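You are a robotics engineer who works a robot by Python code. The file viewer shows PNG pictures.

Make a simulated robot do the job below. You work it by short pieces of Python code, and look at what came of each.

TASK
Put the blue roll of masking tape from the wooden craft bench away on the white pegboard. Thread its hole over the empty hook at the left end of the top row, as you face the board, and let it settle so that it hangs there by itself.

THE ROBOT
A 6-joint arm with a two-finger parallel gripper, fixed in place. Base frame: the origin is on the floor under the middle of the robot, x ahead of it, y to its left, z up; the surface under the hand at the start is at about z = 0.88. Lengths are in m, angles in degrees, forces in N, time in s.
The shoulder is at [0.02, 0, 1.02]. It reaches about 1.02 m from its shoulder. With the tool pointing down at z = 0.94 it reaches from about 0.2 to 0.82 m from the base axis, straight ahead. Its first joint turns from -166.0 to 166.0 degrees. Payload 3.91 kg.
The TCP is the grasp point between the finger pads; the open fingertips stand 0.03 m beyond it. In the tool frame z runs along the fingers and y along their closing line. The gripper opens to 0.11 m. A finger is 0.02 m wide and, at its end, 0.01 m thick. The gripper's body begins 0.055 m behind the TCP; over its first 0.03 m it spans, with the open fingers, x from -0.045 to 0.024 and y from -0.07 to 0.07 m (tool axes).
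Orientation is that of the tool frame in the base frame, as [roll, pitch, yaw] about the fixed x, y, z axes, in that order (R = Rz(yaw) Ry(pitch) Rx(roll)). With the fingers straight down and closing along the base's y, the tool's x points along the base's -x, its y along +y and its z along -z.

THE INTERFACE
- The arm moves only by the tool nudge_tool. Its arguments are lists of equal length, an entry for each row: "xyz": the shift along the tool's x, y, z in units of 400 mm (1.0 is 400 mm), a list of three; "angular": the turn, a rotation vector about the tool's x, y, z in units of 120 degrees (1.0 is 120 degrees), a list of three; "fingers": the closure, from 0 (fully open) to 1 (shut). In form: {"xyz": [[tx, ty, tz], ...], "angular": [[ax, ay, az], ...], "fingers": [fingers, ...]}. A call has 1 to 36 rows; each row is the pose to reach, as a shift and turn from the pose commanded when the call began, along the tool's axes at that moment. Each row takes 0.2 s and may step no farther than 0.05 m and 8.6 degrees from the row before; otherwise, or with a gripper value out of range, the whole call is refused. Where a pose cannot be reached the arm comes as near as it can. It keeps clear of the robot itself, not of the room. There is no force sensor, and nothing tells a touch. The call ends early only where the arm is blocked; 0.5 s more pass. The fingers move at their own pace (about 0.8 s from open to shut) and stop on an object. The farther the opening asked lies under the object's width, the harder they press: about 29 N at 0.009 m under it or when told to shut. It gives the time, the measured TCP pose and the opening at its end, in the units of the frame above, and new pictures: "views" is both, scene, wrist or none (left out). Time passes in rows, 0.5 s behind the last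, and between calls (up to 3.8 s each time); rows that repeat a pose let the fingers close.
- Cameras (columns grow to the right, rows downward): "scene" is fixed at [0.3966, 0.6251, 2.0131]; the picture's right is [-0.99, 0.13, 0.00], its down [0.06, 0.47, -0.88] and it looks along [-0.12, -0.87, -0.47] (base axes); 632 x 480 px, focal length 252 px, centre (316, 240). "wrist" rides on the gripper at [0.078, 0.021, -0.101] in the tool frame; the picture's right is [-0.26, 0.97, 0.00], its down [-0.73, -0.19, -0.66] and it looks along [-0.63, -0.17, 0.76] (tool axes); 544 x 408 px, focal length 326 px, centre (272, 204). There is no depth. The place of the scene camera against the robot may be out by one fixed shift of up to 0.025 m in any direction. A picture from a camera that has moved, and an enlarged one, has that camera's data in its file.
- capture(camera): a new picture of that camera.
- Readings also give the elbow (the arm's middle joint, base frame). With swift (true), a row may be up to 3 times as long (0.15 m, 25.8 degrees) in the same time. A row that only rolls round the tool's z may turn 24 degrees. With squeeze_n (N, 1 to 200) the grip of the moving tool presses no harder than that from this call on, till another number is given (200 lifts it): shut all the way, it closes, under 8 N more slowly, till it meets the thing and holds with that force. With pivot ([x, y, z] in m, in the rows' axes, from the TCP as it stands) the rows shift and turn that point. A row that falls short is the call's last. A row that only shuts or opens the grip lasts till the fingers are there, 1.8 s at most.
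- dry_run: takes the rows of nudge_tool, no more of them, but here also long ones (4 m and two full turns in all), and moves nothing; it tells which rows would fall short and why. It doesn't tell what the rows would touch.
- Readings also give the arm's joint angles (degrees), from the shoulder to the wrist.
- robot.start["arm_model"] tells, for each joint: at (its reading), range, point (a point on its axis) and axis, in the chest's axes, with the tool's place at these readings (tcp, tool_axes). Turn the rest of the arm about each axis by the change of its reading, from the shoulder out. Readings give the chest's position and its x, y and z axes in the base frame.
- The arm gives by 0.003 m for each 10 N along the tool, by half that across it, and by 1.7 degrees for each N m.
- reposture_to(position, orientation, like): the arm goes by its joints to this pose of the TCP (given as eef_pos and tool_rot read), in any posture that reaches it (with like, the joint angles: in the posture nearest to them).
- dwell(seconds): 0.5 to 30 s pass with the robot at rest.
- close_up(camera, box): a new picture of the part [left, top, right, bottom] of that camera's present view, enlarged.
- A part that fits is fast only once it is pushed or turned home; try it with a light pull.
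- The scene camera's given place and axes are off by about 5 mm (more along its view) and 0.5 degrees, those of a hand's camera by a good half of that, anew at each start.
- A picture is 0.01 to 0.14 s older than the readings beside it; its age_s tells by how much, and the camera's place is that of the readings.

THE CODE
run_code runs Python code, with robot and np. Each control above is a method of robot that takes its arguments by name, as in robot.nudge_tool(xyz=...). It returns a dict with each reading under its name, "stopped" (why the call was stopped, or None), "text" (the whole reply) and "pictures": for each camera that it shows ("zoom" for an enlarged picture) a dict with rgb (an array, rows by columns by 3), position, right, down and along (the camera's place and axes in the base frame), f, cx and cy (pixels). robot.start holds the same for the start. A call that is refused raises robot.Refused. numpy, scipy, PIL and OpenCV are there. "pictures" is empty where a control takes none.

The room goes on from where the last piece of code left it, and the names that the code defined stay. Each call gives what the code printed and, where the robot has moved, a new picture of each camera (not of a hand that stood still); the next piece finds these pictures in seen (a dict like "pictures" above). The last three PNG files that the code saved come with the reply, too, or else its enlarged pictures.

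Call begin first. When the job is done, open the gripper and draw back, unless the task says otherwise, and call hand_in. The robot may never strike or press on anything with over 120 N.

Request:
begin()

```text
The code runs in /workdir/runs/start0.
time: 0.0
eef_pos: [0.326, -0.0396, 1.2758]
tool_rot: [-180.0, 0.1, -180.0]
finger_gap: 0.1104
joint angles: [7.4, -8.4, 0.0, 86.9, 0.0, 101.4, -7.4]
elbow: [-0.07, 0.0104, 1.4317]
chest position: [-0.0006, -0.0003, 1.0203]
chest axes: [[1.0, 0.0, 0.0], [0.0, 1.0, 0.0], [0.0, 0.0, 1.0]]
at 0 s; pictures: scene, wrist
```

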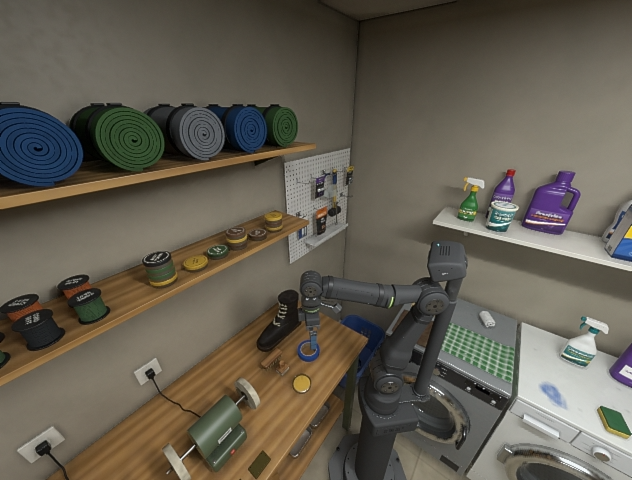

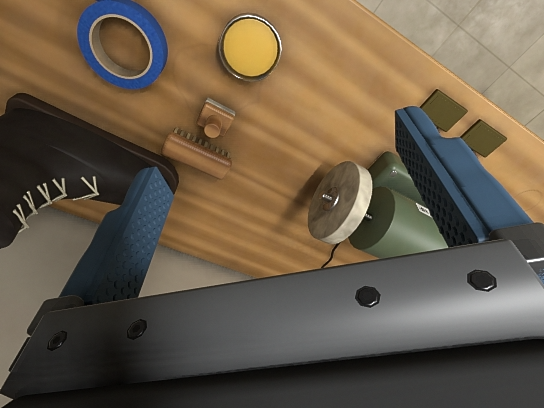

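```python
print({k:v for k,v in robot.start.items() if k not in ('pictures',)})
for k,p in robot.start['pictures'].items():
    print(k,{a:b for a,b in p.items() if a!='rgb'})
from PIL import Image
r=robot.close_up(camera='scene',box=[270,140,370,270])
print(r['text'])
print(r['pictures'].keys())
Image.fromarray(r['pictures']['zoom']['rgb']).save('z1.png')
r2=robot.close_up(camera='scene',box=[240,270,380,410])
Image.fromarray(r2['pictures']['zoom']['rgb']).save('z2.png')
print({a:b for a,b in r['pictures']['zoom'].items() if a!='rgb'}, r['pictures']['zoom']['rgb'].shape)
```

```text
{'stopped': None, 'text': 'time: 0.0\neef_pos: [0.326, -0.0396, 1.2758]\ntool_rot: [-180.0, 0.1, -180.0]\nfinger_gap: 0.1104\njoint angles: [7.4, -8.4, 0.0, 86.9, 0.0, 101.4, -7.4]\nelbow: [-0.07, 0.0104, 1.4317]\nchest position: [-0.0006, -0.0003, 1.0203]\nchest axes: [[1.0, 0.0, 0.0], [0.0, 1.0, 0.0], [0.0, 0.0, 1.0]]', 'time': 0.0, 'eef_pos': [0.326, -0.0396, 1.2758], 'tool_rot': [-180.0, 0.1, -180.0], 'finger_gap': 0.1104, 'joint angles': [7.4, -8.4, 0.0, 86.9, 0.0, 101.4, -7.4], 'elbow': [-0.07, 0.0104, 1.4317], 'chest position': [-0.0006, -0.0003, 1.0203], 'chest axes': [[1.0, 0.0, 0.0], [0.0, 1.0, 0.0], [0.0, 0.0, 1.0]], 'arm_model': {'at': [7.41, -8.4, 0.0, 86.93, -0.02, 101.38, -7.37], 'range': [[-164.0, 164.0], [-84.0, 118.0], [0.0, 0.0], [2.0, 152.0], [-164.0, 164.0], [-115.0, 115.0], [-172.0, 172.0]], 'point': [[0.02, 0.0, -0.17], [0.02, 0.0, 0.0], [0.0017, 0.0024, 0.1246], [-0.0703, 0.0117, 0.4111], [0.06, -0.0052, 0.4072], [0.3244, -0.0396, 0.4612], [0.3245, -0.0396, 0.3912]], 'axis': [[0.0, 0.0, -1.0], [0.1289, 0.9917, 0.0], [0.0, 0.0, 0.0], [0.1289, 0.9917, 0.0], [0.9719, -0.1264, 0.1988], [0.129, 0.9916, -0.0003], [0.0015, -0.0005, -1.0]], 'slides': [False, False, False, False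, False, False, False], 'tcp': [0.3247, -0.0397, 0.2562], 'tool_axes': [[-1.0, 0.0008, -0.0015], [0.0008, 1.0, -0.0005], [0.0015, -0.0005, -1.0]]}}
scene {'position': array([0.3966, 0.6251, 2.0131]), 'right': array([-0.9911,  0.1331,  0.    ]), 'down': array([ 0.0631,  0.4703, -0.8803]), 'along': array([-0.1171, -0.8724, -0.4745]), 'f': 251.5, 'cx': 316.0, 'cy': 240.0, 'age_s': 0.087}
wrist {'position': array([ 0.2458, -0.0183,  1.3782]), 'right': array([2.574e-01, 9.663e-01, 7.000e-04]), 'down': array([ 0.7281, -0.1944,  0.6573]), 'along': array([ 0.6353, -0.1686, -0.7536]), 'f': 326.0, 'cx': 272.0, 'cy': 204.0, 'age_s': 0.044}
3.69 times; it has an f, cx and cy of its own
dict_keys(['zoom'])
{'position': array([0.3966, 0.6251, 2.0131]), 'right': array([-0.9911,  0.1331,  0.    ]), 'down': array([ 0.0631,  0.4703, -0.8803]), 'along': array([-0.1171, -0.8724, -0.4745]), 'f': 928.8, 'cx': 301.2, 'cy': 369.2, 'age_s': 0.087} (480, 632, 3)
at 0 s; pictures: z1.png, z2.png
```

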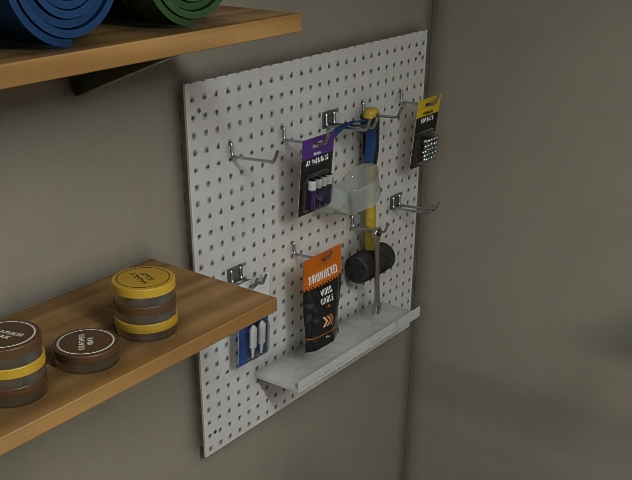

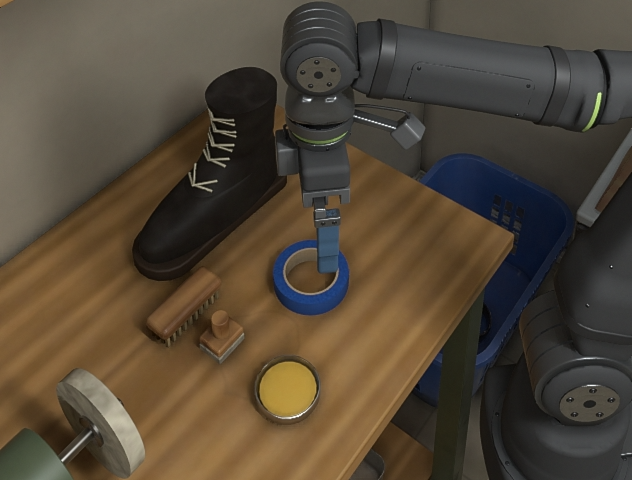

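```python
from scipy.spatial.transform import Rotation as Rot
import cv2
np.set_printoptions(precision=4,suppress=True)
def ray(p,u,v):
    d=np.array(p['along'])+np.array(p['right'])*(u-p['cx'])/p['f']+np.array(p['down'])*(v-p['cy'])/p['f']
    return np.array(p['position'],float),d/np.linalg.norm(d)
def proj(p,X):
    X=np.asarray(X,float)-p['position']
    z=X@p['along']
    return np.stack([p['cx']+p['f']*(X@p['right'])/z,p['cy']+p['f']*(X@p['down'])/z],-1)
def tri(rays):
    A=np.zeros((3,3));b=np.zeros(3)
    for o,d in rays:
        M=np.eye(3)-np.outer(d,d);A+=M;b+=M@o
    X=np.linalg.solve(A,b)
    return X,[np.linalg.norm(np.cross(X-o,d)) for o,d in rays]
def onz(p,u,v,z):
    o,d=ray(p,u,v);return o+d*(z-o[2])/d[2]
S0=robot.start['pictures']['scene'];W0=robot.start['pictures']['wrist']
Z1=r['pictures']['zoom'];Z2=r2['pictures']['zoom']
print('tape',tri([ray(W0,122,42),ray(Z2,311,271)]))
print('tin',tri([ray(W0,250,46),ray(Z2,286,387)]))
print('knob',tri([ray(W0,212,129),ray(Z2,220,317)]))
for uv in [(512,236),(340,480),(200,108),(0,265)]:
    print(uv,onz(Z2,*uv,0.88))
for uv in [(366,338),(340,380),(290,450),(80,478),(200,360)]:
    print(uv,onz(S0,*uv,0.88))
for uv in [(352,0),(544,143),(160,245),(330,275)]:
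    print('w',uv,onz(W0,*uv,0.88))
```

```text
tape (array([ 0.3165, -0.2497,  0.8972]), [np.float64(0.002029249462887857), np.float64(0.00202924946288778)])
tin (array([ 0.3687, -0.0831,  0.886 ]), [np.float64(0.001369007007419196), np.float64(0.0013690070074193095)])
knob (array([ 0.4537, -0.1675,  0.9308]), [np.float64(2.7217272479844766e-05), np.float64(2.7217272479901544e-05)])
(512, 236) [-0.0093 -0.2871  0.88  ]
(340, 480) [0.3136 0.0382 0.88  ]
(200, 108) [ 0.4875 -0.6537  0.88  ]
(0, 265) [ 0.792  -0.3396  0.88  ]
(366, 338) [-0.0047 -0.2934  0.88  ]
(340, 380) [ 0.1892 -0.0773  0.88  ]
(290, 450) [0.4322 0.1628 0.88  ]
(80, 478) [1.1528 0.1465 0.88  ]
(200, 360) [ 0.8655 -0.2735  0.88  ]
w (352, 0) [0.3497 0.063  0.88  ]
w (544, 143) [0.6518 0.365  0.88  ]
w (160, 245) [ 0.7197 -0.408   0.88  ]
w (330, 275) [ 0.9312 -0.0502  0.88  ]
at 0 s; pictures: none, as the robot has not moved
```

```python
def onplane(p,u,v,n,c):
    o,d=ray(p,u,v);return o+d*(c-o@n)/(d@n)
n=np.array([1,-1,0])/2**.5; t=np.array([1,1,0])/2**.5
for c in (0.80,0.82,0.85):
  print('c',c)
  for name,uv in dict(TL=(185,84),TR=(427,30),BL=(204,457),hook=(232,157),hook2=(285,140)).items():
    X=onplane(Z1,*uv,n,c);print(name,X,X@t)
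# vanishing direction of board top edge
def planeN(p,a,b):
    return np.cross(ray(p,*a)[1],ray(p,*b)[1])
for p,a,b in [(Z1,(185,84),(427,30)),(S0,(0,197),(316,144)),(S0,(0,376),(308,221)),(S0,(366,338),(290,450))]:
    N=planeN(p,a,b);d=np.cross(N,[0,0,1]);d/=np.linalg.norm(d);print(d,np.degrees(np.arctan2(d[1],d[0]))%180)
r3=robot.close_up(camera='scene',box=[285,155,345,205])
Image.fromarray(r3['pictures']['zoom']['rgb']).save('z1.png')
r4=robot.close_up(camera='wrist',box=[50,0,200,112])
Image.fromarray(r4['pictures']['zoom']['rgb']).save('z2.png')
Image.fromarray(S0['rgb']).resize((1264,960),Image.LANCZOS).save('z3.png')
```

```text
c 0.8
TL [ 0.38   -0.7514  1.7411] -0.2626332972872884
TR [-0.0997 -1.2311  1.7363] -0.9410605279468326
BL [ 0.3845 -0.7469  1.1042] -0.256212861943176
hook [ 0.3125 -0.8189  1.6143] -0.35812086608679694
hook2 [ 0.2174 -0.914   1.6134] -0.492610866967426
c 0.82
TL [ 0.3796 -0.78    1.7355] -0.2831222955044125
TR [-0.1101 -1.2697  1.7306] -0.9756602925025919
BL [ 0.3843 -0.7754  1.0853] -0.27656832002682824
hook [ 0.3107 -0.8489  1.606 ] -0.3805959325374503
hook2 [ 0.2136 -0.946   1.6051] -0.5178832223409673
c 0.85
TL [ 0.3791 -0.823   1.727 ] -0.31385579283009873
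TR [-0.1256 -1.3276  1.7219] -1.0275599393362314
BL [ 0.3839 -0.8182  1.057 ] -0.30710150715230705
hook [ 0.3081 -0.894   1.5935] -0.41430853221343067
hook2 [ 0.208  -0.994   1.5927] -0.5557917554012793
[ 0.7251  0.6886 -0.    ] 43.522126906541914
[ 0.7336  0.6796 -0.    ] 42.809382600593715
[ 0.7157  0.6985 -0.    ] 44.30338514286304
[-0.6917 -0.7222  0.    ] 46.234448917456234
at 0 s; pictures: z1.png, z2.png, z3.png
```

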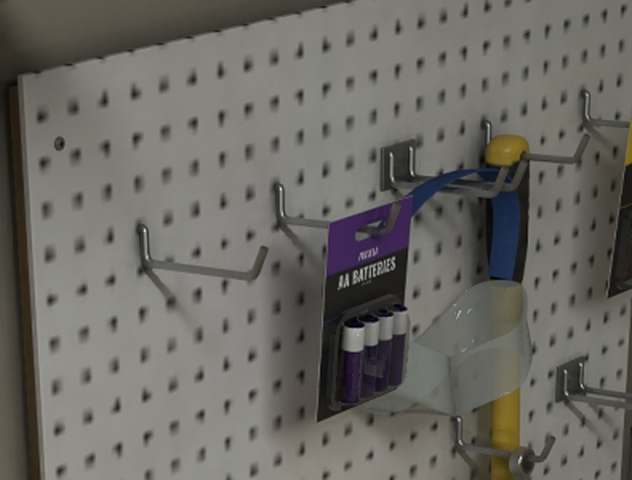

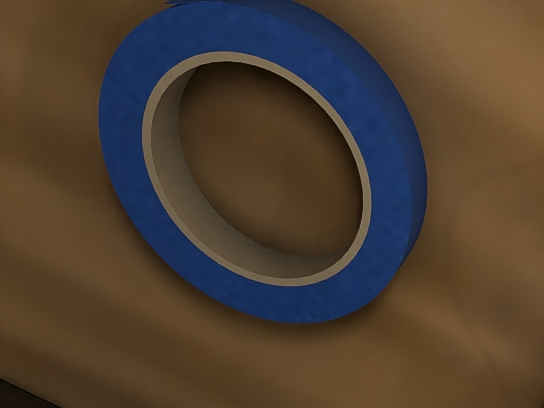

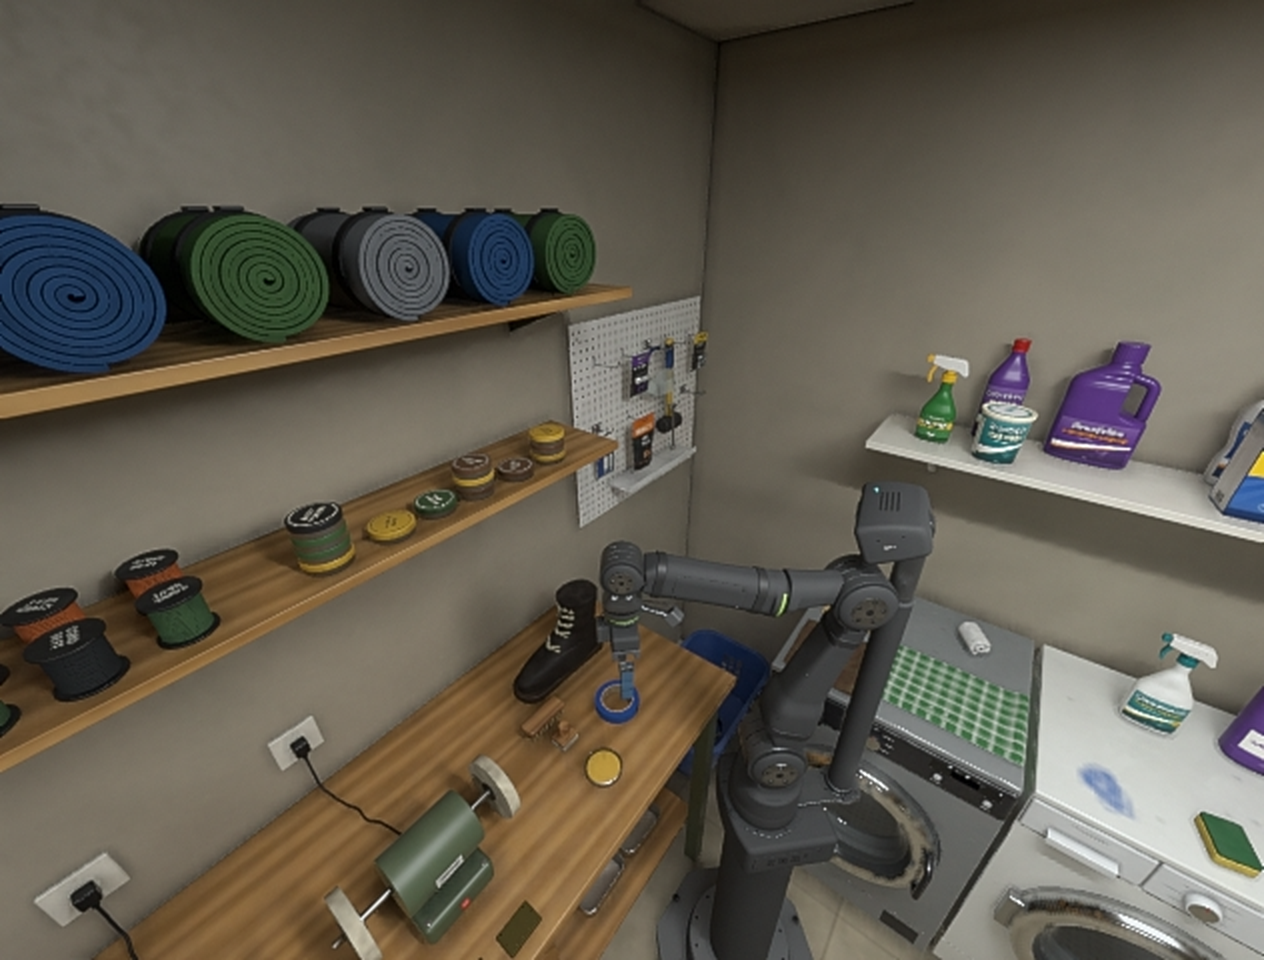

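```python
X=onplane(Z1,152,260,n,0.83);print('low shelf back corner',X,X@t)
Y=onz(Z1,276,298,X[2]);print('front',Y,Y@n,Y@t)
X2=onplane(Z1,80,95,n,0.83);print('upper bracket',X2,X2@t)
for c in (0.5,0.55,0.6):
    Y=onplane(Z1,301,15,n,c);print('upper front',Y,Y@t)
state=dict(robot.start)
def pose(s=None):
    s=s or state
    return np.array(s['eef_pos'],float),Rot.from_euler('xyz',s['tool_rot'],degrees=True).as_matrix()
def rows_to(wps,step=0.04,astep=7.0,start=None):
    p0,R0=start or pose()
    xyz=[];ang=[];pp,RR=p0,R0
    for p1,R1 in wps:
        p1=np.array(p1,float)
        rv=Rot.from_matrix(RR.T@R1).as_rotvec()
        N=max(1,int(np.ceil(max(np.linalg.norm(p1-pp)/step,np.degrees(np.linalg.norm(rv))/astep))))
        for i in range(1,N+1):
            p=pp+(p1-pp)*i/N;R=RR@Rot.from_rotvec(rv*i/N).as_matrix()
            xyz.append((R0.T@(p-p0)/0.4).tolist());ang.append((np.degrees(Rot.from_matrix(R0.T@R).as_rotvec())/120).tolist())
        pp,RR=p1,R1
    return xyz,ang
grip=0.0
def upd(r):
    global state
    state=dict(r);return r
def go(wps,step=0.04,astep=7.0,views=None,f=None,**kw):
    global grip
    if f is not None: grip=f
    xyz,ang=rows_to(wps,step,astep)
    assert len(xyz)<=36,len(xyz)
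    if views: kw['views']=views
    r=robot.nudge_tool(xyz=xyz,angular=ang,fingers=[grip]*len(xyz),**kw)
    upd(r)
    p,R=pose()
    print('pos',p,'err',p-np.array(wps[-1][0]),'angerr %.2f'%np.degrees(Rot.from_matrix(R.T@wps[-1][1]).magnitude()),'gap',r['finger_gap'],'stopped',r['stopped'],'q',r['joint angles'],'elbow',r['elbow'])
    return r
def dry(wps,step=0.04,astep=7.0):
    xyz,ang=rows_to(wps,step,astep)
    r=robot.dry_run(xyz=xyz,angular=ang,fingers=[grip]*len(xyz))
    print(len(xyz),r['text']);return r
def frame(z,xhint):
    z=np.array(z,float);z/=np.linalg.norm(z);x=np.array(xhint,float);x=x-z*(x@z);x/=np.linalg.norm(x)
    return np.stack([x,np.cross(z,x),z],1)
AM=robot.start['arm_model'];chest=np.array(robot.start['chest position'])
def fk(q):
    T=np.eye(4);pts=[]
    for i in range(7):
        a=np.array(AM['axis'][i]);P=np.array(AM['point'][i])
        pts.append(T[:3,:3]@P+T[:3,3]+chest)
        if np.linalg.norm(a)<.5: continue
        R=Rot.from_rotvec(a/np.linalg.norm(a)*np.radians(q[i]-AM['at'][i])).as_matrix()
        M=np.eye(4);M[:3,:3]=R;M[:3,3]=P-R@P;T=T@M
    return T[:3,:3]@np.array(AM['tcp'])+T[:3,3]+chest,T[:3,:3]@np.array(AM['tool_axes']).T,np.array(pts)
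from scipy.optimize import least_squares
def ik(p,R,q0):
    idx=[0,1,3,4,5,6];rg=np.array(AM['range'])[idx]
    def f(x):
        q=np.zeros(7);q[idx]=x;P,RR,_=fk(q)
        return np.r_[(P-p)*1000,np.degrees(Rot.from_matrix(RR.T@R).as_rotvec())*3]
    s=least_squares(f,np.clip(np.array(q0,float)[idx],rg[:,0]+.01,rg[:,1]-.01),bounds=(rg[:,0],rg[:,1]))
    q=np.zeros(7);q[idx]=s.x;return q.round(1),np.linalg.norm(s.fun).round(1)
print(fk(state['joint angles']))
up=np.array([0,0,1.])
for P in ([0.2,-0.55,1.45],[0.255,-0.775,1.52],[0.255,-0.775,1.58]):
    print(ik(np.array(P),frame(n,up),[70,20,0,50,0,30,0]), ik(np.array(P),frame(n,-up),[70,20,0,50,0,30,0]))
```

```text
low shelf back corner [ 0.446  -0.7278  1.4843] -0.19919413690288632
front [ 0.2731 -0.56    1.4843] 0.5890601907391858 -0.20283160820712967
upper bracket [ 0.5196 -0.6542  1.7499] -0.09512131153796242
upper front [ 0.2518 -0.4553  1.8705] -0.14387881534927574
upper front [ 0.2409 -0.5369  1.8598] -0.20935372407382224
upper front [ 0.2299 -0.6186  1.849 ] -0.2748286327983688
(array([ 0.3241, -0.0399,  1.2767]), array([[-1.    ,  0.    ,  0.0017],
       [ 0.    ,  1.    , -0.0002],
       [-0.0017, -0.0002, -1.    ]]), array([[ 0.0194, -0.0003,  0.8503],
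       [ 0.0194, -0.0003,  1.0203],
       [ 0.0011,  0.0021,  1.1449],
       [-0.0709,  0.0114,  1.4314],
       [ 0.0594, -0.0055,  1.4276],
       [ 0.3238, -0.0398,  1.4817],
       [ 0.3239, -0.0398,  1.4117]]))
(array([85. ,  4.8,  0. , 79.7, 83.5, 40.3, 98.5]), np.float64(0.0)) (array([ 85. ,   4.8,   0. ,  79.7,  83.5,  40.3, -81.5]), np.float64(0.0))
(array([ 81.8,  45.9,   0. ,  12.2,  54.8,  47.2, 136.1]), np.float64(0.0)) (array([ 81.8,  45.9,   0. ,  12.2,  54.8,  47.2, -43.9]), np.float64(0.0))
(array([ 81.1,  48.2,   0. ,   2. ,  48.8,  47. , 144.7]), np.float64(21.0)) (array([ 81.1,  48.2,   0. ,   2. ,  48.8,  47. , -35.3]), np.float64(21.0))
at 0 s; pictures: none, as the robot has not moved
```

```python
p0,R0=pose()
Rtc=R0.T@np.stack([W0['right'],W0['down'],W0['along']],1); ptc=R0.T@(W0['position']-p0)
print(Rtc,ptc)
def B(nn,tt,z): return n*nn+t*tt+up*z
def ntz(P): P=np.asarray(P);return np.stack([P@n,P@t,P[...,2]],-1)
def campic(p,R):
    C=R@Rtc
    return dict(position=p+R@ptc,right=C[:,0],down=C[:,1],along=C[:,2],f=326.,cx=272.,cy=204.)
hook0=B(0.78,-0.37,1.61)
P1=B(0.50,-0.36,1.45);R1=frame(n,-up)
print(P1,proj(campic(P1,R1),[hook0,B(.82,-.28,1.735),B(.82,-.52,1.6)]))
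print(ik(P1,R1,[70,20,0,50,0,30,0]))
Pm=np.array([0.15,-0.36,1.36]);Rm=frame([0.3,-0.5,-0.8],[-0.4,0.7,-0.6])
print(ik(Pm,Rm,[70,20,0,50,0,30,0]))
dry([(Pm,Rm),(P1,R1)]);
```

```text
[[-0.2574 -0.7292 -0.634 ]
 [ 0.9663 -0.1944 -0.1686]
 [-0.0003 -0.656   0.7547]] [ 0.08    0.0213 -0.1025]
[ 0.099  -0.6081  1.45  ] [[294.9733 152.9701]
 [362.8315 190.4759]
 [195.5907 155.1542]]
(array([ 98. ,  13.2,   0. ,  70.5,  85.3,  53.3, -82.2]), np.float64(0.0))
(array([ 75. , -12.8,   0. ,  83.7,   9.7,  74.3, -14.7]), np.float64(0.0))
18 would fall short: row 1, 2, 3, 4, 5, 6, 7, 8, 9, 10, 11, 12, 13, 14, 15, 16, 17, 18 (row 1: the arm would meet the robot's body; short by 0.027 m and 5.0 degrees; another posture of the arm reaches the last pose)
at 0 s; pictures: scene, wrist
```

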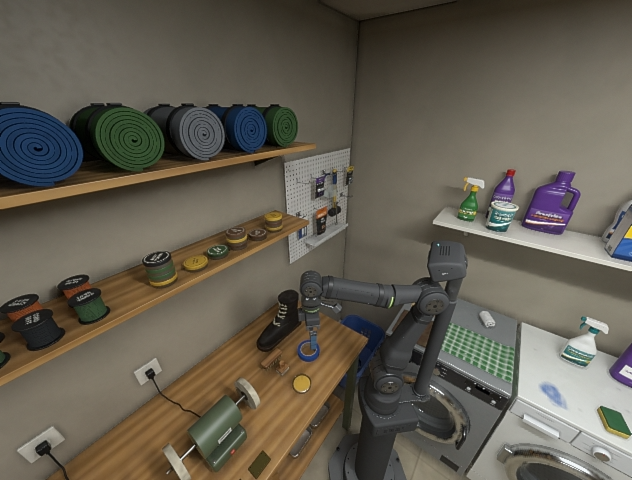

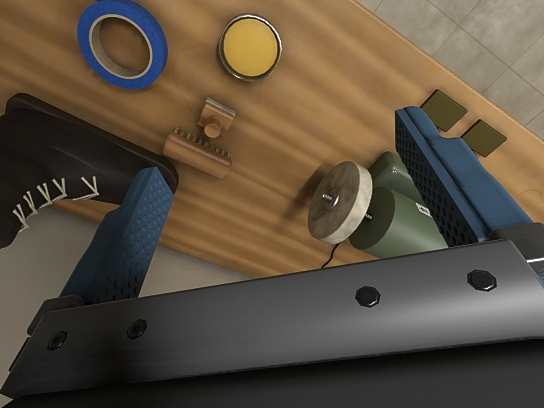

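```python
def jpath(qs,dq=6):
    out=[]
    for a,b in zip(qs[:-1],qs[1:]):
        a=np.array(a,float);b=np.array(b,float)
        N=int(np.ceil(np.abs(b-a).max()/dq))
        for i in range(1,N+1):
            P,R,_=fk(a+(b-a)*i/N);out.append((P,Rot.from_matrix(R).as_matrix()))
    return out
qa=[7.4,3,0,82,0,95,-7.4];qb=[90,3,0,82,0,95,0]
w=jpath([state['joint angles'],qa,qb],5)
for P,R in w[::2]:print(P,ntz(P))
dry(w,step=0.048,astep=8.4);
```

```text
[ 0.3528 -0.0436  1.2668] [0.2803 0.2187 1.2668]
[ 0.4092 -0.0509  1.2412] [0.3254 0.2534 1.2412]
[ 0.3951 -0.116   1.2412] [0.3614 0.1974 1.2412]
[ 0.3702 -0.1778  1.2412] [0.3875 0.1361 1.2412]
[ 0.3352 -0.2344  1.2412] [0.4028 0.0713 1.2412]
[ 0.2911 -0.2844  1.2412] [0.4069 0.0048 1.2412]
[ 0.2393 -0.3262  1.2412] [ 0.3998 -0.0614  1.2412]
[ 0.1811 -0.3586  1.2412] [ 0.3817 -0.1255  1.2412]
[ 0.1183 -0.3808  1.2412] [ 0.3529 -0.1856  1.2412]
[ 0.0527 -0.392   1.2412] [ 0.3145 -0.2399  1.2412]
20 every row is in reach
at 0 s; pictures: scene, wrist
```

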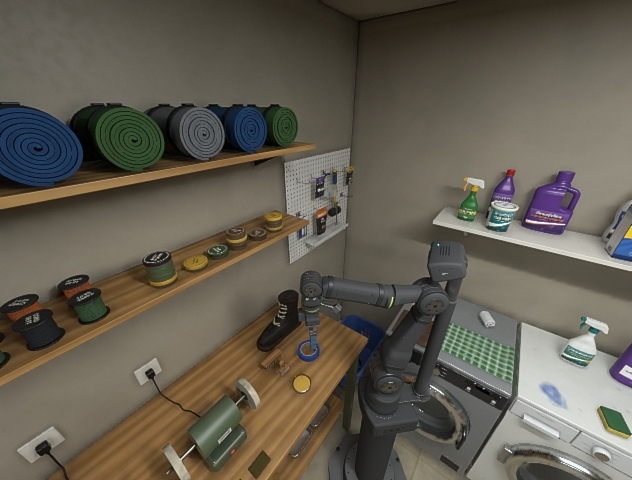

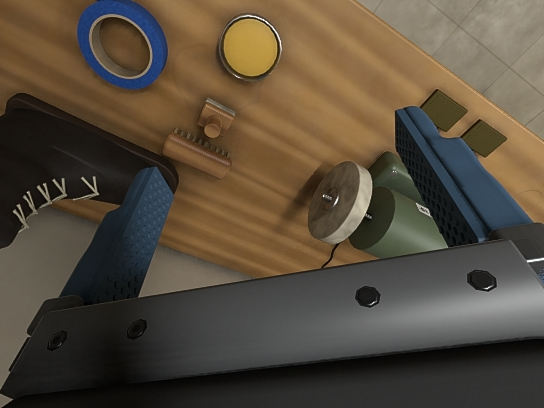

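```python
w=jpath([state['joint angles'],qa,[45,3,0,82,0,105,0]],5)
r=go(w,step=0.048,astep=8.4,views='both');Wa=r['pictures']['wrist']
```

```text
pos [ 0.2717 -0.2523  1.2445] err [-0.0005  0.0008  0.0002] angerr 0.20 gap 0.1104 stopped None q [45.4, 2.9, 0.0, 82.0, 0.2, 105.1, -0.3] elbow [0.013, 0.0057, 1.4412]
at 3 s; pictures: scene, wrist
```

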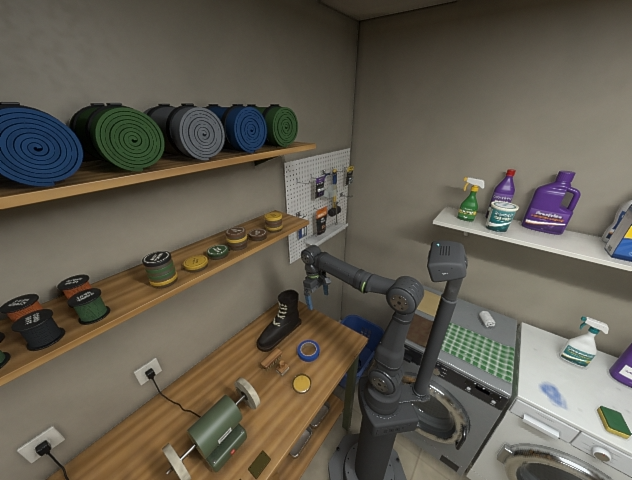

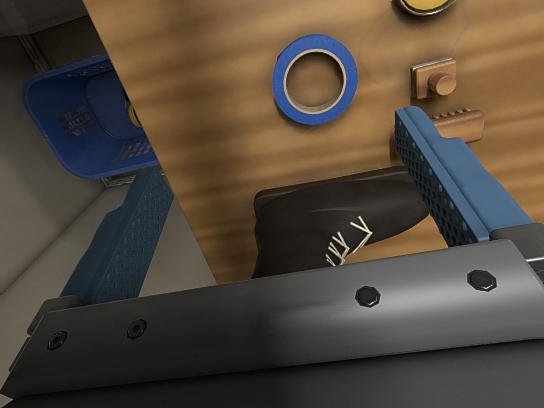

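```python
Za=robot.close_up(camera='wrist',box=[245,25,385,130])['pictures']['zoom']
Image.fromarray(Za['rgb']).save('z1.png')
Z4=r4['pictures']['zoom']
q1v,_=ik(P1,R1,[70,20,0,50,0,30,0])
w=jpath([state['joint angles'],[95,3,0,82,20,90,-20],q1v],5)
for P,R in w[::2]:print(P,ntz(P))
dry(w,step=0.048,astep=8.4);
```

```text
[ 0.2563 -0.2743  1.2442] [ 0.3752 -0.0128  1.2442]
[ 0.223  -0.3134  1.2438] [ 0.3793 -0.0639  1.2438]
[ 0.1829 -0.3491  1.2449] [ 0.3761 -0.1175  1.2449]
[ 0.136  -0.3801  1.2475] [ 0.3649 -0.1726  1.2475]
[ 0.0825 -0.405   1.2517] [ 0.3448 -0.228   1.2517]
[ 0.066  -0.4306  1.2624] [ 0.3512 -0.2579  1.2624]
[ 0.0879 -0.4619  1.2831] [ 0.3888 -0.2644  1.2831]
[ 0.1049 -0.4921  1.309 ] [ 0.4221 -0.2738  1.309 ]
[ 0.1158 -0.5209  1.3387] [ 0.4503 -0.2864  1.3387]
[ 0.12   -0.5482  1.3708] [ 0.4725 -0.3028  1.3708]
[ 0.117  -0.5736  1.4036] [ 0.4883 -0.3229  1.4036]
[ 0.107  -0.5972  1.4353] [ 0.4979 -0.3466  1.4353]
24 every row is in reach
at 3 s; pictures: scene, wrist, z1.png
```

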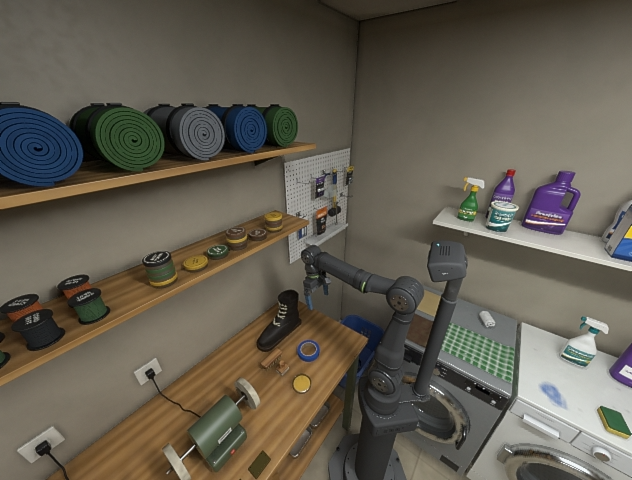

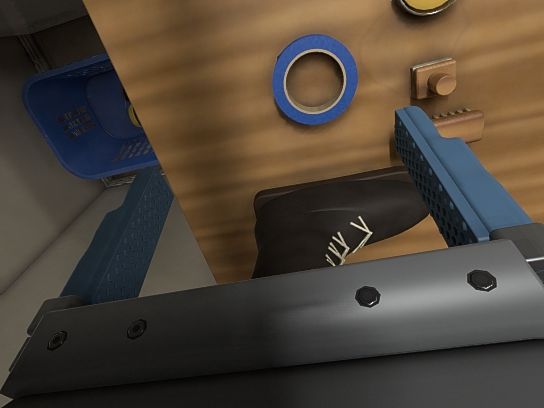

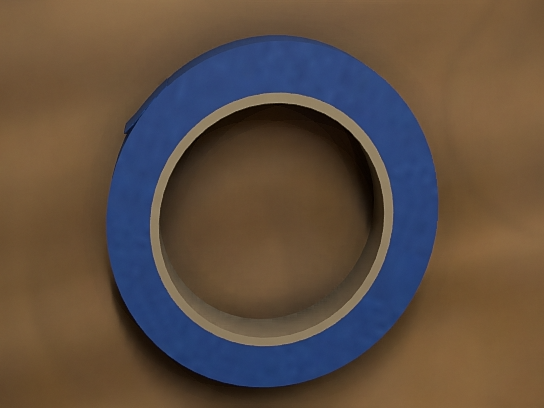

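```python
r=go(w,step=0.048,astep=8.4,views='both');Wb=r['pictures']['wrist']
```

```text
pos [ 0.0976 -0.6099  1.4544] err [-0.0019 -0.0017  0.0042] angerr 0.27 gap 0.1104 stopped None q [98.3, 13.4, 0.0, 69.6, 84.7, 53.7, -81.5] elbow [0.0103, -0.0666, 1.4336]
at 8 s; pictures: scene, wrist
```

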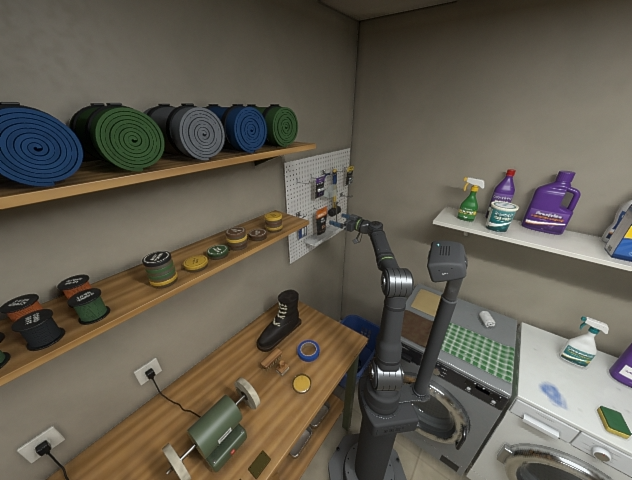

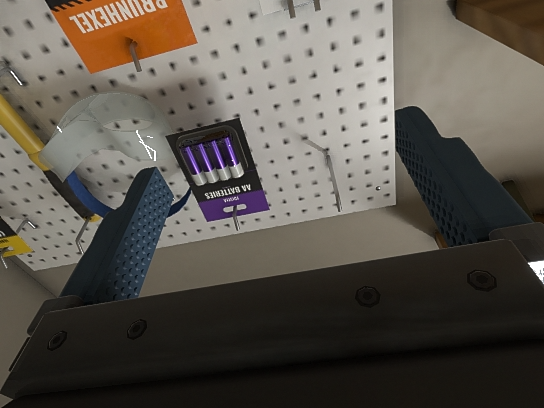

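```python
Zb=robot.close_up(camera='wrist',box=[280,125,410,222])['pictures']['zoom']
Image.fromarray(Zb['rgb']).save('z1.png')
Z3=r3['pictures']['zoom']
```

```text
at 8 s; pictures: z1.png
```

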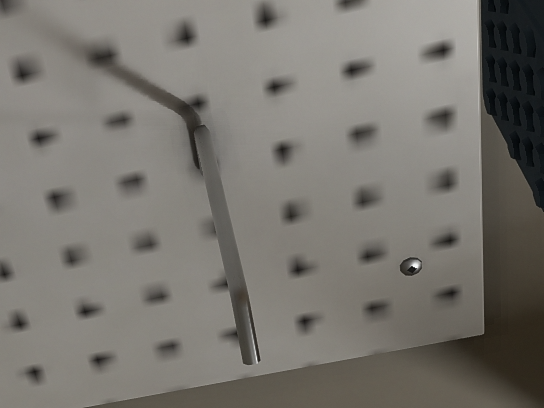

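```python
for name,a,b in [('root',(202,129),(147,263)),('bend',(241,300),(254,276)),('tip',(251,362),(264,248)),('screw',(411,266),(59,144)),('corner',(484,333),(19,75))]:
    X,e=tri([ray(Zb,*a),ray(Z3,*b)]);print(name,X,ntz(X),e)
```

```text
root [ 0.3142 -0.7777  1.6262] [ 0.7721 -0.3277  1.6262] [np.float64(0.00024200824270038864), np.float64(0.00024200824270060993)]
bend [ 0.2573 -0.7215  1.6319] [ 0.6921 -0.3282  1.6319] [np.float64(0.0005171075647096941), np.float64(0.0005171075647098105)]
tip [ 0.2519 -0.7166  1.6491] [ 0.6848 -0.3286  1.6491] [np.float64(0.000447289053374507), np.float64(0.0004472890533743603)]
screw [ 0.3632 -0.7368  1.7057] [ 0.7778 -0.2641  1.7057] [np.float64(0.0005576762901943735), np.float64(0.0005576762901940734)]
corner [ 0.383  -0.7205  1.7468] [ 0.7804 -0.2387  1.7468] [np.float64(0.0003594970475206793), np.float64(0.00035949704752062087)]
at 8 s; pictures: none, as the robot has not moved
```

```python
for xs in (-t,t):
  for P in (B(0.55,-0.35,1.53),B(0.58,-0.328,1.57),B(0.64,-0.328,1.58),B(0.695,-0.328,1.58),B(0.72,-0.328,1.55)):
    R=frame(n,xs)
    print(ntz(P),ik(P,R,[85,30,0,40,60,45,-140 if xs@t<0 else 40]),proj(campic(P,R),[B(.772,-.328,1.626),B(.685,-.328,1.649)]).ravel())
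```

```text
[ 0.55 -0.35  1.53] (array([  92.7,   18.3,    0. ,   52.7,   73.5,   50.5, -155.1]), np.float64(0.0)) [185.7289  89.4849 138.7639 138.0222]
[ 0.58  -0.328  1.57 ] (array([  88.4,   21.2,    0. ,   43. ,   65.3,   49.2, -144.9]), np.float64(0.0)) [210.2644  67.4213 160.984  119.2587]
[ 0.64  -0.328  1.58 ] (array([  84.1,   30. ,    0. ,   28.9,   57.5,   48.3, -136.2]), np.float64(0.0)) [211.3327  91.6102 149.3702 165.6079]
[ 0.695 -0.328  1.58 ] (array([  80.7,   40.8,    0. ,   11.2,   49.4,   50.2, -126.8]), np.float64(0.0)) [198.61   127.5321 111.9192 240.4914]
[ 0.72  -0.328  1.55 ] (array([  79.3,   41.5,    0. ,   15. ,   51.1,   46.4, -130.5]), np.float64(0.0)) [141.6807 161.2258  16.3436 304.0372]
[ 0.55 -0.35  1.53] (array([92.7, 18.3,  0. , 52.7, 73.5, 50.5, 24.9]), np.float64(0.0)) [377.4304 -20.2405 450.5008 -12.4466]
[ 0.58  -0.328  1.57 ] (array([88.4, 21.2,  0. , 43. , 65.3, 49.2, 35.1]), np.float64(0.0)) [337.9561  31.2014 397.8584  57.1719]
[ 0.64  -0.328  1.58 ] (array([84.1, 30. ,  0. , 28.8, 57.5, 48.3, 43.8]), np.float64(0.0)) [336.7494  57.7348 413.0606 103.0334]
[ 0.695 -0.328  1.58 ] (array([80.7, 40.9,  0. , 11.2, 49.4, 50.2, 53.2]), np.float64(0.0)) [351.5361  88.9939 465.1334 170.3181]
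[ 0.72  -0.328  1.55 ] (array([79.3, 41.5,  0. , 15. , 51. , 46.4, 49.5]), np.float64(0.0)) [423.3412  93.3811 623.9659 200.1081]
at 8 s; pictures: none, as the robot has not moved
```

```python
RH=frame(n,-t)
r=go([(B(0.53,-0.37,1.53),frame(n,-up-0.6*t)),(B(0.54,-0.37,1.57),RH)],views='both');Wc=r['pictures']['wrist']
Image.fromarray(Wc['rgb']).save('z1.png')
hk=np.array([B(.772,-.328,1.626),B(.692,-.328,1.632),B(.685,-.328,1.649)])
uv=proj(Wc,hk);print(uv)
def zoom_on(p,pts,cam='wrist',m=35):
    uv=proj(p,pts);c=(uv.min(0)+uv.max(0))/2;h=(uv.max(0)-uv.min(0))/2+m
    W,H=(544,408) if cam=='wrist' else (632,480)
    hw=max(h[0],h[1]*W/H);hh=hw*H/W
    c=np.clip(c,[hw,hh],[W-hw,H-hh])
    return robot.close_up(camera=cam,box=[int(c[0]-hw),int(c[1]-hh),int(c[0]+hw),int(c[1]+hh)])['pictures']['zoom']
Zc=zoom_on(Wc,hk);Image.fromarray(Zc['rgb']).save('z1.png');print(proj(Zc,hk))
```

```text
pos [ 0.121  -0.6402  1.5681] err [ 0.0008  0.0033 -0.0019] angerr 0.33 gap 0.1104 stopped None q [95.0, 21.2, 0.0, 43.5, 70.6, 54.4, -148.5] elbow [0.0095, -0.122, 1.422]
[[229.5253  89.3358]
 [213.4219 127.5539]
 [193.6053 136.1132]]
[[336.5856 123.2525]
 [280.4315 256.5235]
 [211.3285 286.3709]]
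at 11 s; pictures: scene, wrist, z1.png
```

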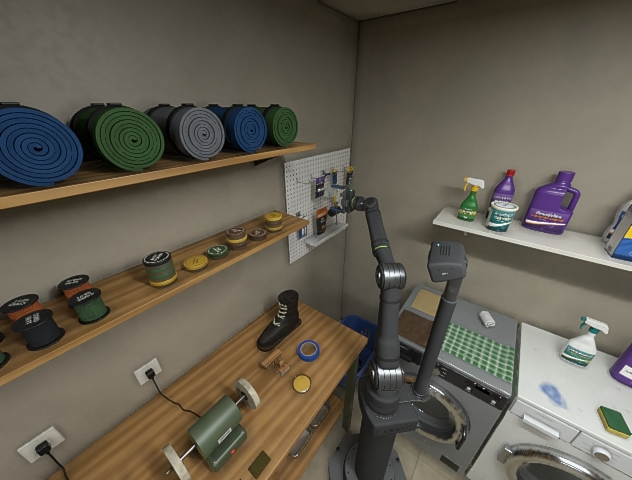

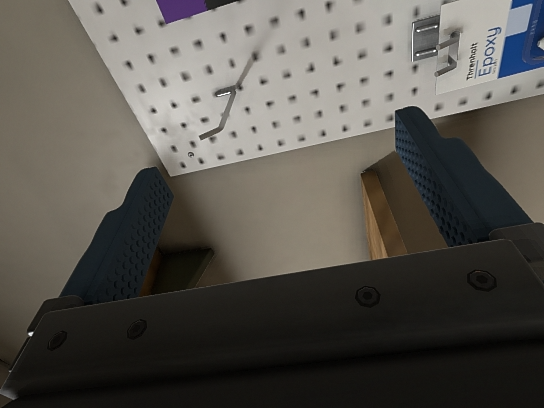

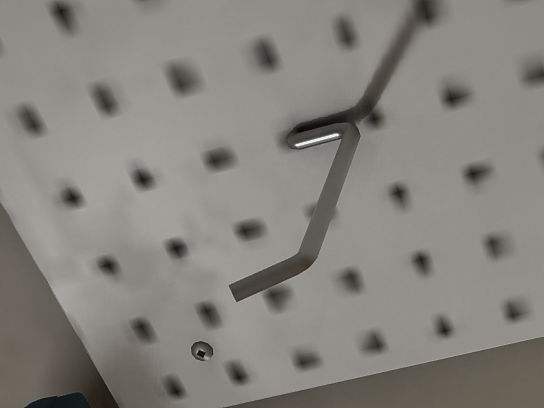

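```python
obs={'root':[(Zb,202,129),(Zc,351,131)],'bend':[(Zb,241,300),(Zc,306,260)],'tip':[(Zb,251,362),(Zc,233,293)],'screw':[(Zb,411,266),(Zc,202,351)]}
def solve(obs):
    out={}
    for k,v in obs.items():
        X,e=tri([ray(*a) for a in v]);out[k]=X;print(k,X,ntz(X),np.array(e)*1000)
    return out
H=solve(obs)
r=go([(B(0.61,-0.33,1.575),RH)],step=0.025,views='both');Wd=r['pictures']['wrist']
hk=np.array([H['root'],H['bend'],H['tip']])
Zd=zoom_on(Wd,hk);Image.fromarray(Zd['rgb']).save('z1.png');print(proj(Zd,hk),proj(Zd,H['screw']))
```

```text
root [ 0.3085 -0.772   1.6207] [ 0.764  -0.3277  1.6207] [0.1951 0.1951]
bend [ 0.2516 -0.7164  1.6242] [ 0.6845 -0.3286  1.6242] [0.4743 0.4743]
tip [ 0.2466 -0.7114  1.6416] [ 0.6775 -0.3287  1.6416] [0.03 0.03]
screw [ 0.3555 -0.7316  1.6968] [ 0.7687 -0.266   1.6968] [0.3925 0.3925]
pos [ 0.1996 -0.6658  1.5757] err [ 0.0016 -0.0011  0.0007] angerr 0.14 gap 0.1104 stopped None q [86.2, 25.9, 0.0, 35.5, 61.5, 48.6, -140.5] elbow [0.0292, -0.1554, 1.4095]
[[355.1039 110.0158]
 [283.4447 262.8673]
 [192.2822 301.7004]] [198.723  361.8556]
at 12 s; pictures: scene, wrist, z1.png
```

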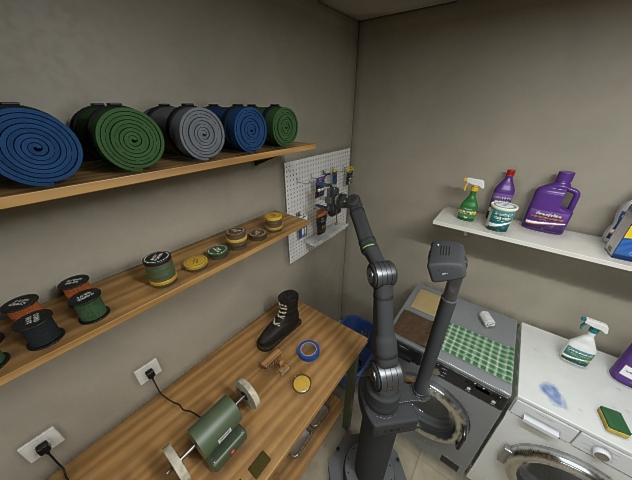

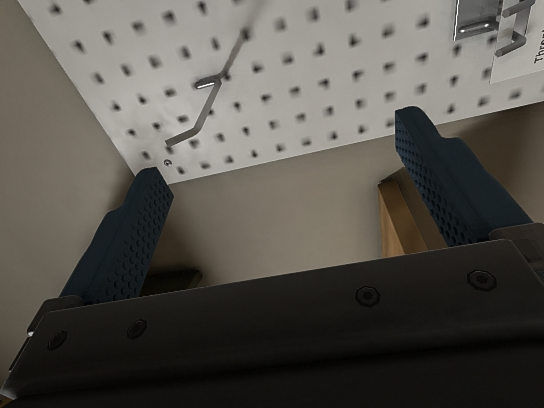

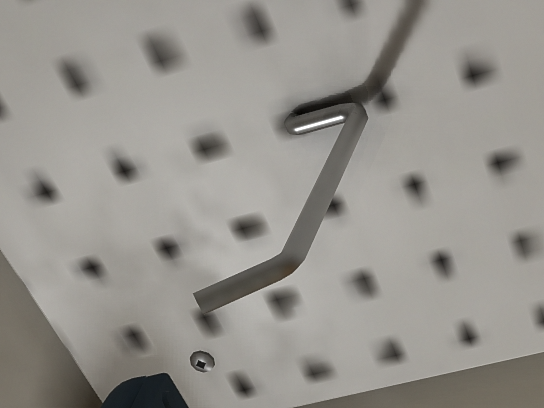

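```python
for k,uv in dict(root=(358,111),bend=(289,263),tip=(198,302),screw=(202,362)).items(): obs[k].append((Zd,*uv))
H=solve(obs)
def blue_contours(p):
    im=p['rgb'].astype(int);m=((im[...,2]-im[...,0]>25)&(im[...,2]>50)).astype(np.uint8)
    cs,h=cv2.findContours(m,cv2.RETR_CCOMP,cv2.CHAIN_APPROX_NONE)
    holes=[c[:,0,:] for c,hh in zip(cs,h[0]) if hh[3]>=0]
    outs=[c[:,0,:] for c,hh in zip(cs,h[0]) if hh[3]<0]
    return max(outs,key=len).astype(float)+.5,max(holes,key=len).astype(float)+.5
data=[(p,blue_contours(p)[1]) for p in (Z4,Za)]
def res(x):
    o=[]
    for p,c in data:
        P=np.array([onz(p,u,v,x[2]) for u,v in c[::5]]);o.append(np.linalg.norm(P[:,:2]-x[:2],axis=1)-x[3])
    return np.concatenate(o)*1000
s=least_squares(res,[0.316,-0.25,0.9,0.04]);print(s.x,np.std(s.fun));TC=s.x.copy()
for name,pts in dict(inner=[(160,222),(384,210),(275,103),(265,337)],outer=[(107,235),(438,200),(262,387),(370,340)]).items():
    print(name,[np.linalg.norm(onz(Za,u,v,TC[2])[:2]-TC[:2]).round(4) for u,v in pts])
for z in (0.87,0.875,0.88,0.885):
    print(z,np.linalg.norm(onz(Za,262,319,z)[:2]-TC[:2]),[np.linalg.norm(onz(Z4,u,v,z)[:2]-TC[:2]).round(4) for u,v in [(178,120),(205,200),(260,248)]])
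```

```text
root [ 0.3081 -0.7716  1.6203] [ 0.7634 -0.3277  1.6203] [0.1955 0.4331 0.4244]
bend [ 0.2512 -0.716   1.6236] [ 0.684  -0.3287  1.6236] [0.5965 0.6098 0.6109]
tip [ 0.2463 -0.7111  1.641 ] [ 0.677  -0.3287  1.641 ] [0.1403 0.5044 0.6261]
screw [ 0.3549 -0.7313  1.6961] [ 0.7681 -0.2661  1.6961] [0.5125 0.537  0.5911]
[ 0.3219 -0.2536  0.8974  0.0421] 0.12952200207967804
inner [np.float64(0.0385), np.float64(0.0386), np.float64(0.0388), np.float64(0.0384)]
outer [np.float64(0.057), np.float64(0.0568), np.float64(0.0568), np.float64(0.0547)]
0.87 0.03913014149735075 [np.float64(0.0393), np.float64(0.0402), np.float64(0.0411)]
0.875 0.03781271122912867 [np.float64(0.0375), np.float64(0.0374), np.float64(0.0385)]
0.88 0.036499089509346376 [np.float64(0.0357), np.float64(0.0346), np.float64(0.036)]
0.885 0.035189702856717985 [np.float64(0.0341), np.float64(0.0318), np.float64(0.0336)]
at 12 s; pictures: none, as the robot has not moved
```

```python
RG=frame(-up,-n)
Gxy=np.r_[TC[:2],0]+0.0477*t
Pab=Gxy+up*1.10
print(ik(Pab,RG,[45,3,0,82,0,105,0]),ik(Gxy+up*.907,RG,[45,3,0,82,0,105,0]))
w1=[(B(0.53,-0.36,1.55),RH),(B(0.50,-0.36,1.45),frame(n,-up))]
dry(w1)
r=go(w1,views='none')
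w=jpath([state['joint angles'],[95,3,0,82,20,90,-20],[45,4,0,88,0,88,0]],5)
for P,R in w[::3]:print(P,ntz(P))
dry(w,step=0.048,astep=8.4);
```

```text
(array([33.1,  7.4,  0. , 98.1, -0. , 74.5, 11.8]), np.float64(0.0)) (array([ 33.1,  23.7,   0. , 111.5,   0. ,  44.8,  11.8]), np.float64(0.0))
16 every row is in reach
pos [ 0.0983 -0.6072  1.4486] err [-0.0007  0.0009 -0.0014] angerr 0.30 gap 0.1104 stopped None q [98.2, 13.1, 0.0, 70.7, 85.4, 53.5, -82.0] elbow [0.0093, -0.0656, 1.4367]
[ 0.1056 -0.5963  1.4347] [ 0.4963 -0.347   1.4347]
[ 0.1184 -0.5604  1.3867] [ 0.48   -0.3125  1.3867]
[ 0.1152 -0.5203  1.3384] [ 0.4494 -0.2865  1.3384]
[ 0.0968 -0.4767  1.2953] [ 0.4055 -0.2686  1.2953]
[ 0.0659 -0.4305  1.2624] [ 0.351  -0.2578  1.2624]
[ 0.1113 -0.4022  1.2399] [ 0.3631 -0.2057  1.2399]
[ 0.1915 -0.3689  1.2201] [ 0.3962 -0.1255  1.2201]
[ 0.2612 -0.3207  1.2027] [ 0.4115 -0.0421  1.2027]
24 every row is in reach
at 16 s; pictures: scene, wrist
```

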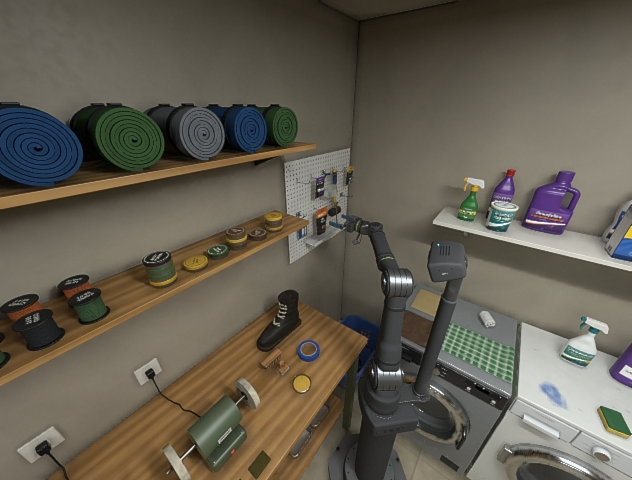

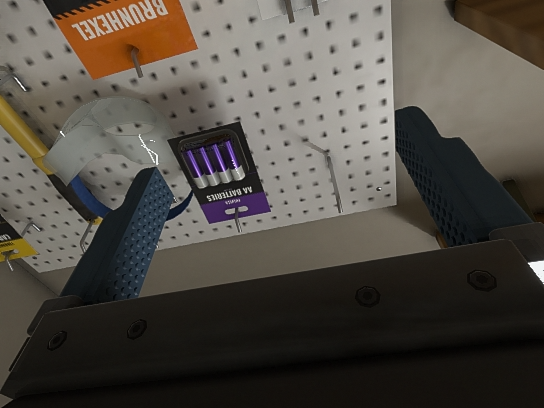

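```python
r=go(w,step=0.048,astep=8.4,views='none')
r=go([(Pab,RG),(Gxy+up*1.0,RG)],f=1-0.05/0.1104,step=0.03,views='both');We=r['pictures']['wrist']
data.append((We,blue_contours(We)[1]))
s=least_squares(res,TC);print(s.x,np.std(s.fun))
```

```text
pos [ 0.3001 -0.2832  1.1912] err [-0.0008 -0.0014 -0.0012] angerr 0.36 gap 0.1104 stopped None q [45.2, 4.1, 0.0, 87.9, -0.2, 88.4, -0.1] elbow [0.0186, -0.002, 1.4407]
pos [ 0.354  -0.2174  1.0012] err [-0.0017  0.0025  0.0012] angerr 0.10 gap 0.05 stopped None q [33.1, 13.6, 0.0, 107.0, 0.0, 59.4, 12.1] elbow [0.0795, -0.0383, 1.437]
[ 0.321  -0.2527  0.9019  0.0418] 1.3207464629350825
at 23 s; pictures: scene, wrist
```

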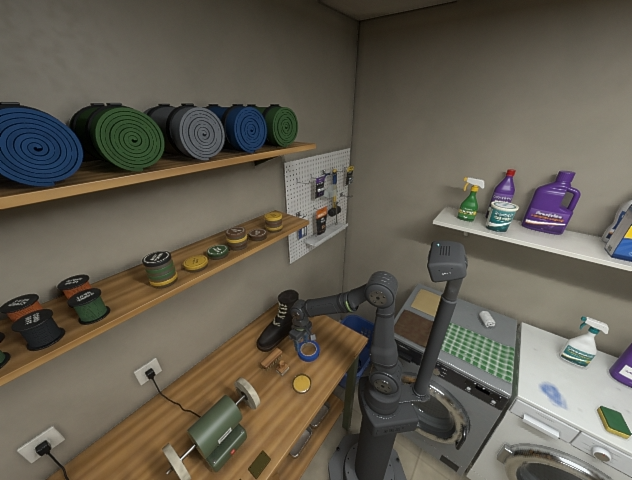

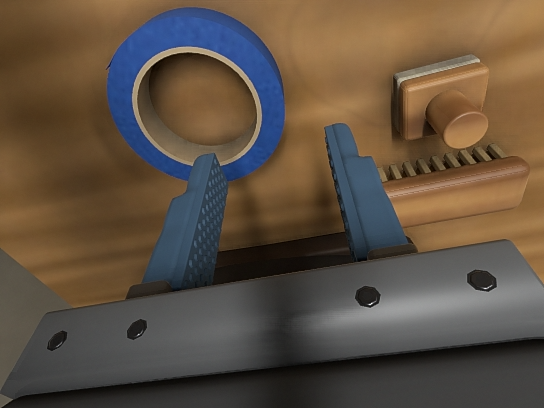

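```python
c=data[-1][1];c=c[~((c[:,0]>183)&(c[:,0]<228)&(c[:,1]>140))];data[-1]=(We,c)
s=least_squares(res,TC);print(s.x,np.std(s.fun));TC=s.x.copy()
def overlay(p,curves,name,scale=2,pts=()):
    im=cv2.resize(np.ascontiguousarray(p['rgb']),None,fx=scale,fy=scale,interpolation=cv2.INTER_CUBIC)
    for C,col in curves:
        for u,v in proj(p,C)*scale: cv2.circle(im,(int(round(u)),int(round(v))),1,col,-1)
    Image.fromarray(im).save(name)
th=np.linspace(0,2*np.pi,72)
def circ(c,r,a=np.array([1.,0,0]),b=np.array([0,1.,0])): return c+r*(np.outer(np.cos(th),a)+np.outer(np.sin(th),b))
c3=TC[:3]
overlay(We,[(circ(c3,.0385),(255,0,0)),(circ(c3,.057),(255,0,0)),(circ(c3-up*.024,.0385),(0,255,0)),(circ(c3-up*.024,.057),(0,255,0))],'z1.png')
```

```text
[ 0.321  -0.2527  0.9021  0.0418] 1.0110641601154131
at 23 s; pictures: z1.png
```

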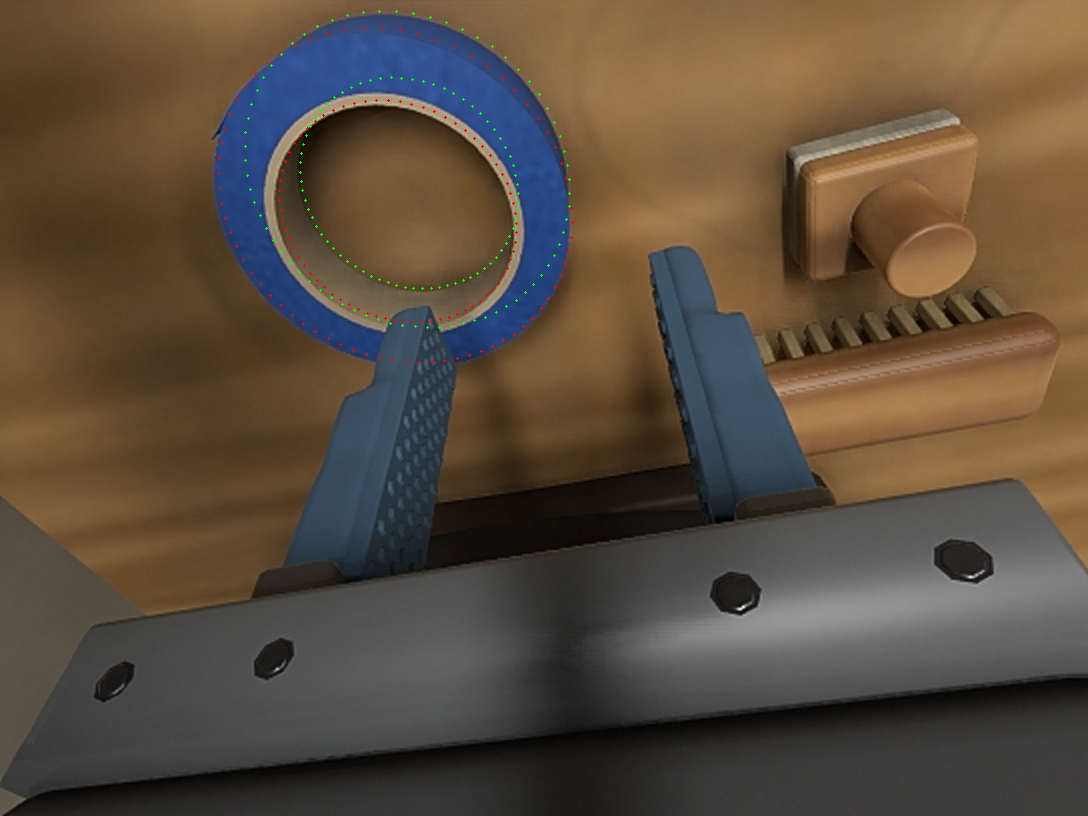

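```python
def fit_one(p,c,rad=0.0418):
    def f(x):
        P=np.array([onz(p,u,v,x[2]) for u,v in c[::3]]);return (np.linalg.norm(P[:,:2]-x[:2],axis=1)-rad)*1000
    s=least_squares(f,TC[:3],loss='soft_l1',f_scale=.3);return s.x,np.std(s.fun)
for p,c in data: print(fit_one(p,c))
Gxy=np.r_[TC[:2],0]+0.0477*t
r=go([(Gxy+up*0.948,RG)],step=0.02,views='both');Wf=r['pictures']['wrist']
overlay(Wf,[(circ(c3,.0385),(255,0,0)),(circ(c3,.057),(255,0,0)),(circ(c3-up*.024,.0385),(0,255,0)),(circ(c3-up*.024,.057),(0,255,0))],'z1.png')
p,R=pose()
print(proj(Wf,[p+R@np.array([x,y,.03]) for y in (-.025,.025) for x in (.01,-.01)])*2)
```

```text
(array([ 0.3216, -0.2521,  0.9005]), np.float64(0.1010511075861717))
(array([ 0.3213, -0.2532,  0.9006]), np.float64(0.0955978826756146))
(array([ 0.3209, -0.2526,  0.907 ]), np.float64(0.16864271476046366))
pos [ 0.3553 -0.2192  0.9488] err [ 0.0006 -0.0002  0.0008] angerr 0.10 gap 0.05 stopped None q [33.1, 18.8, 0.0, 109.9, 0.0, 51.3, 12.0] elbow [0.1083, -0.0583, 1.4281]
[[421.7737 287.8248]
 [451.6489 355.0843]
 [634.9119 236.4896]
 [649.0501 311.5755]]
at 24 s; pictures: scene, wrist, z1.png
```

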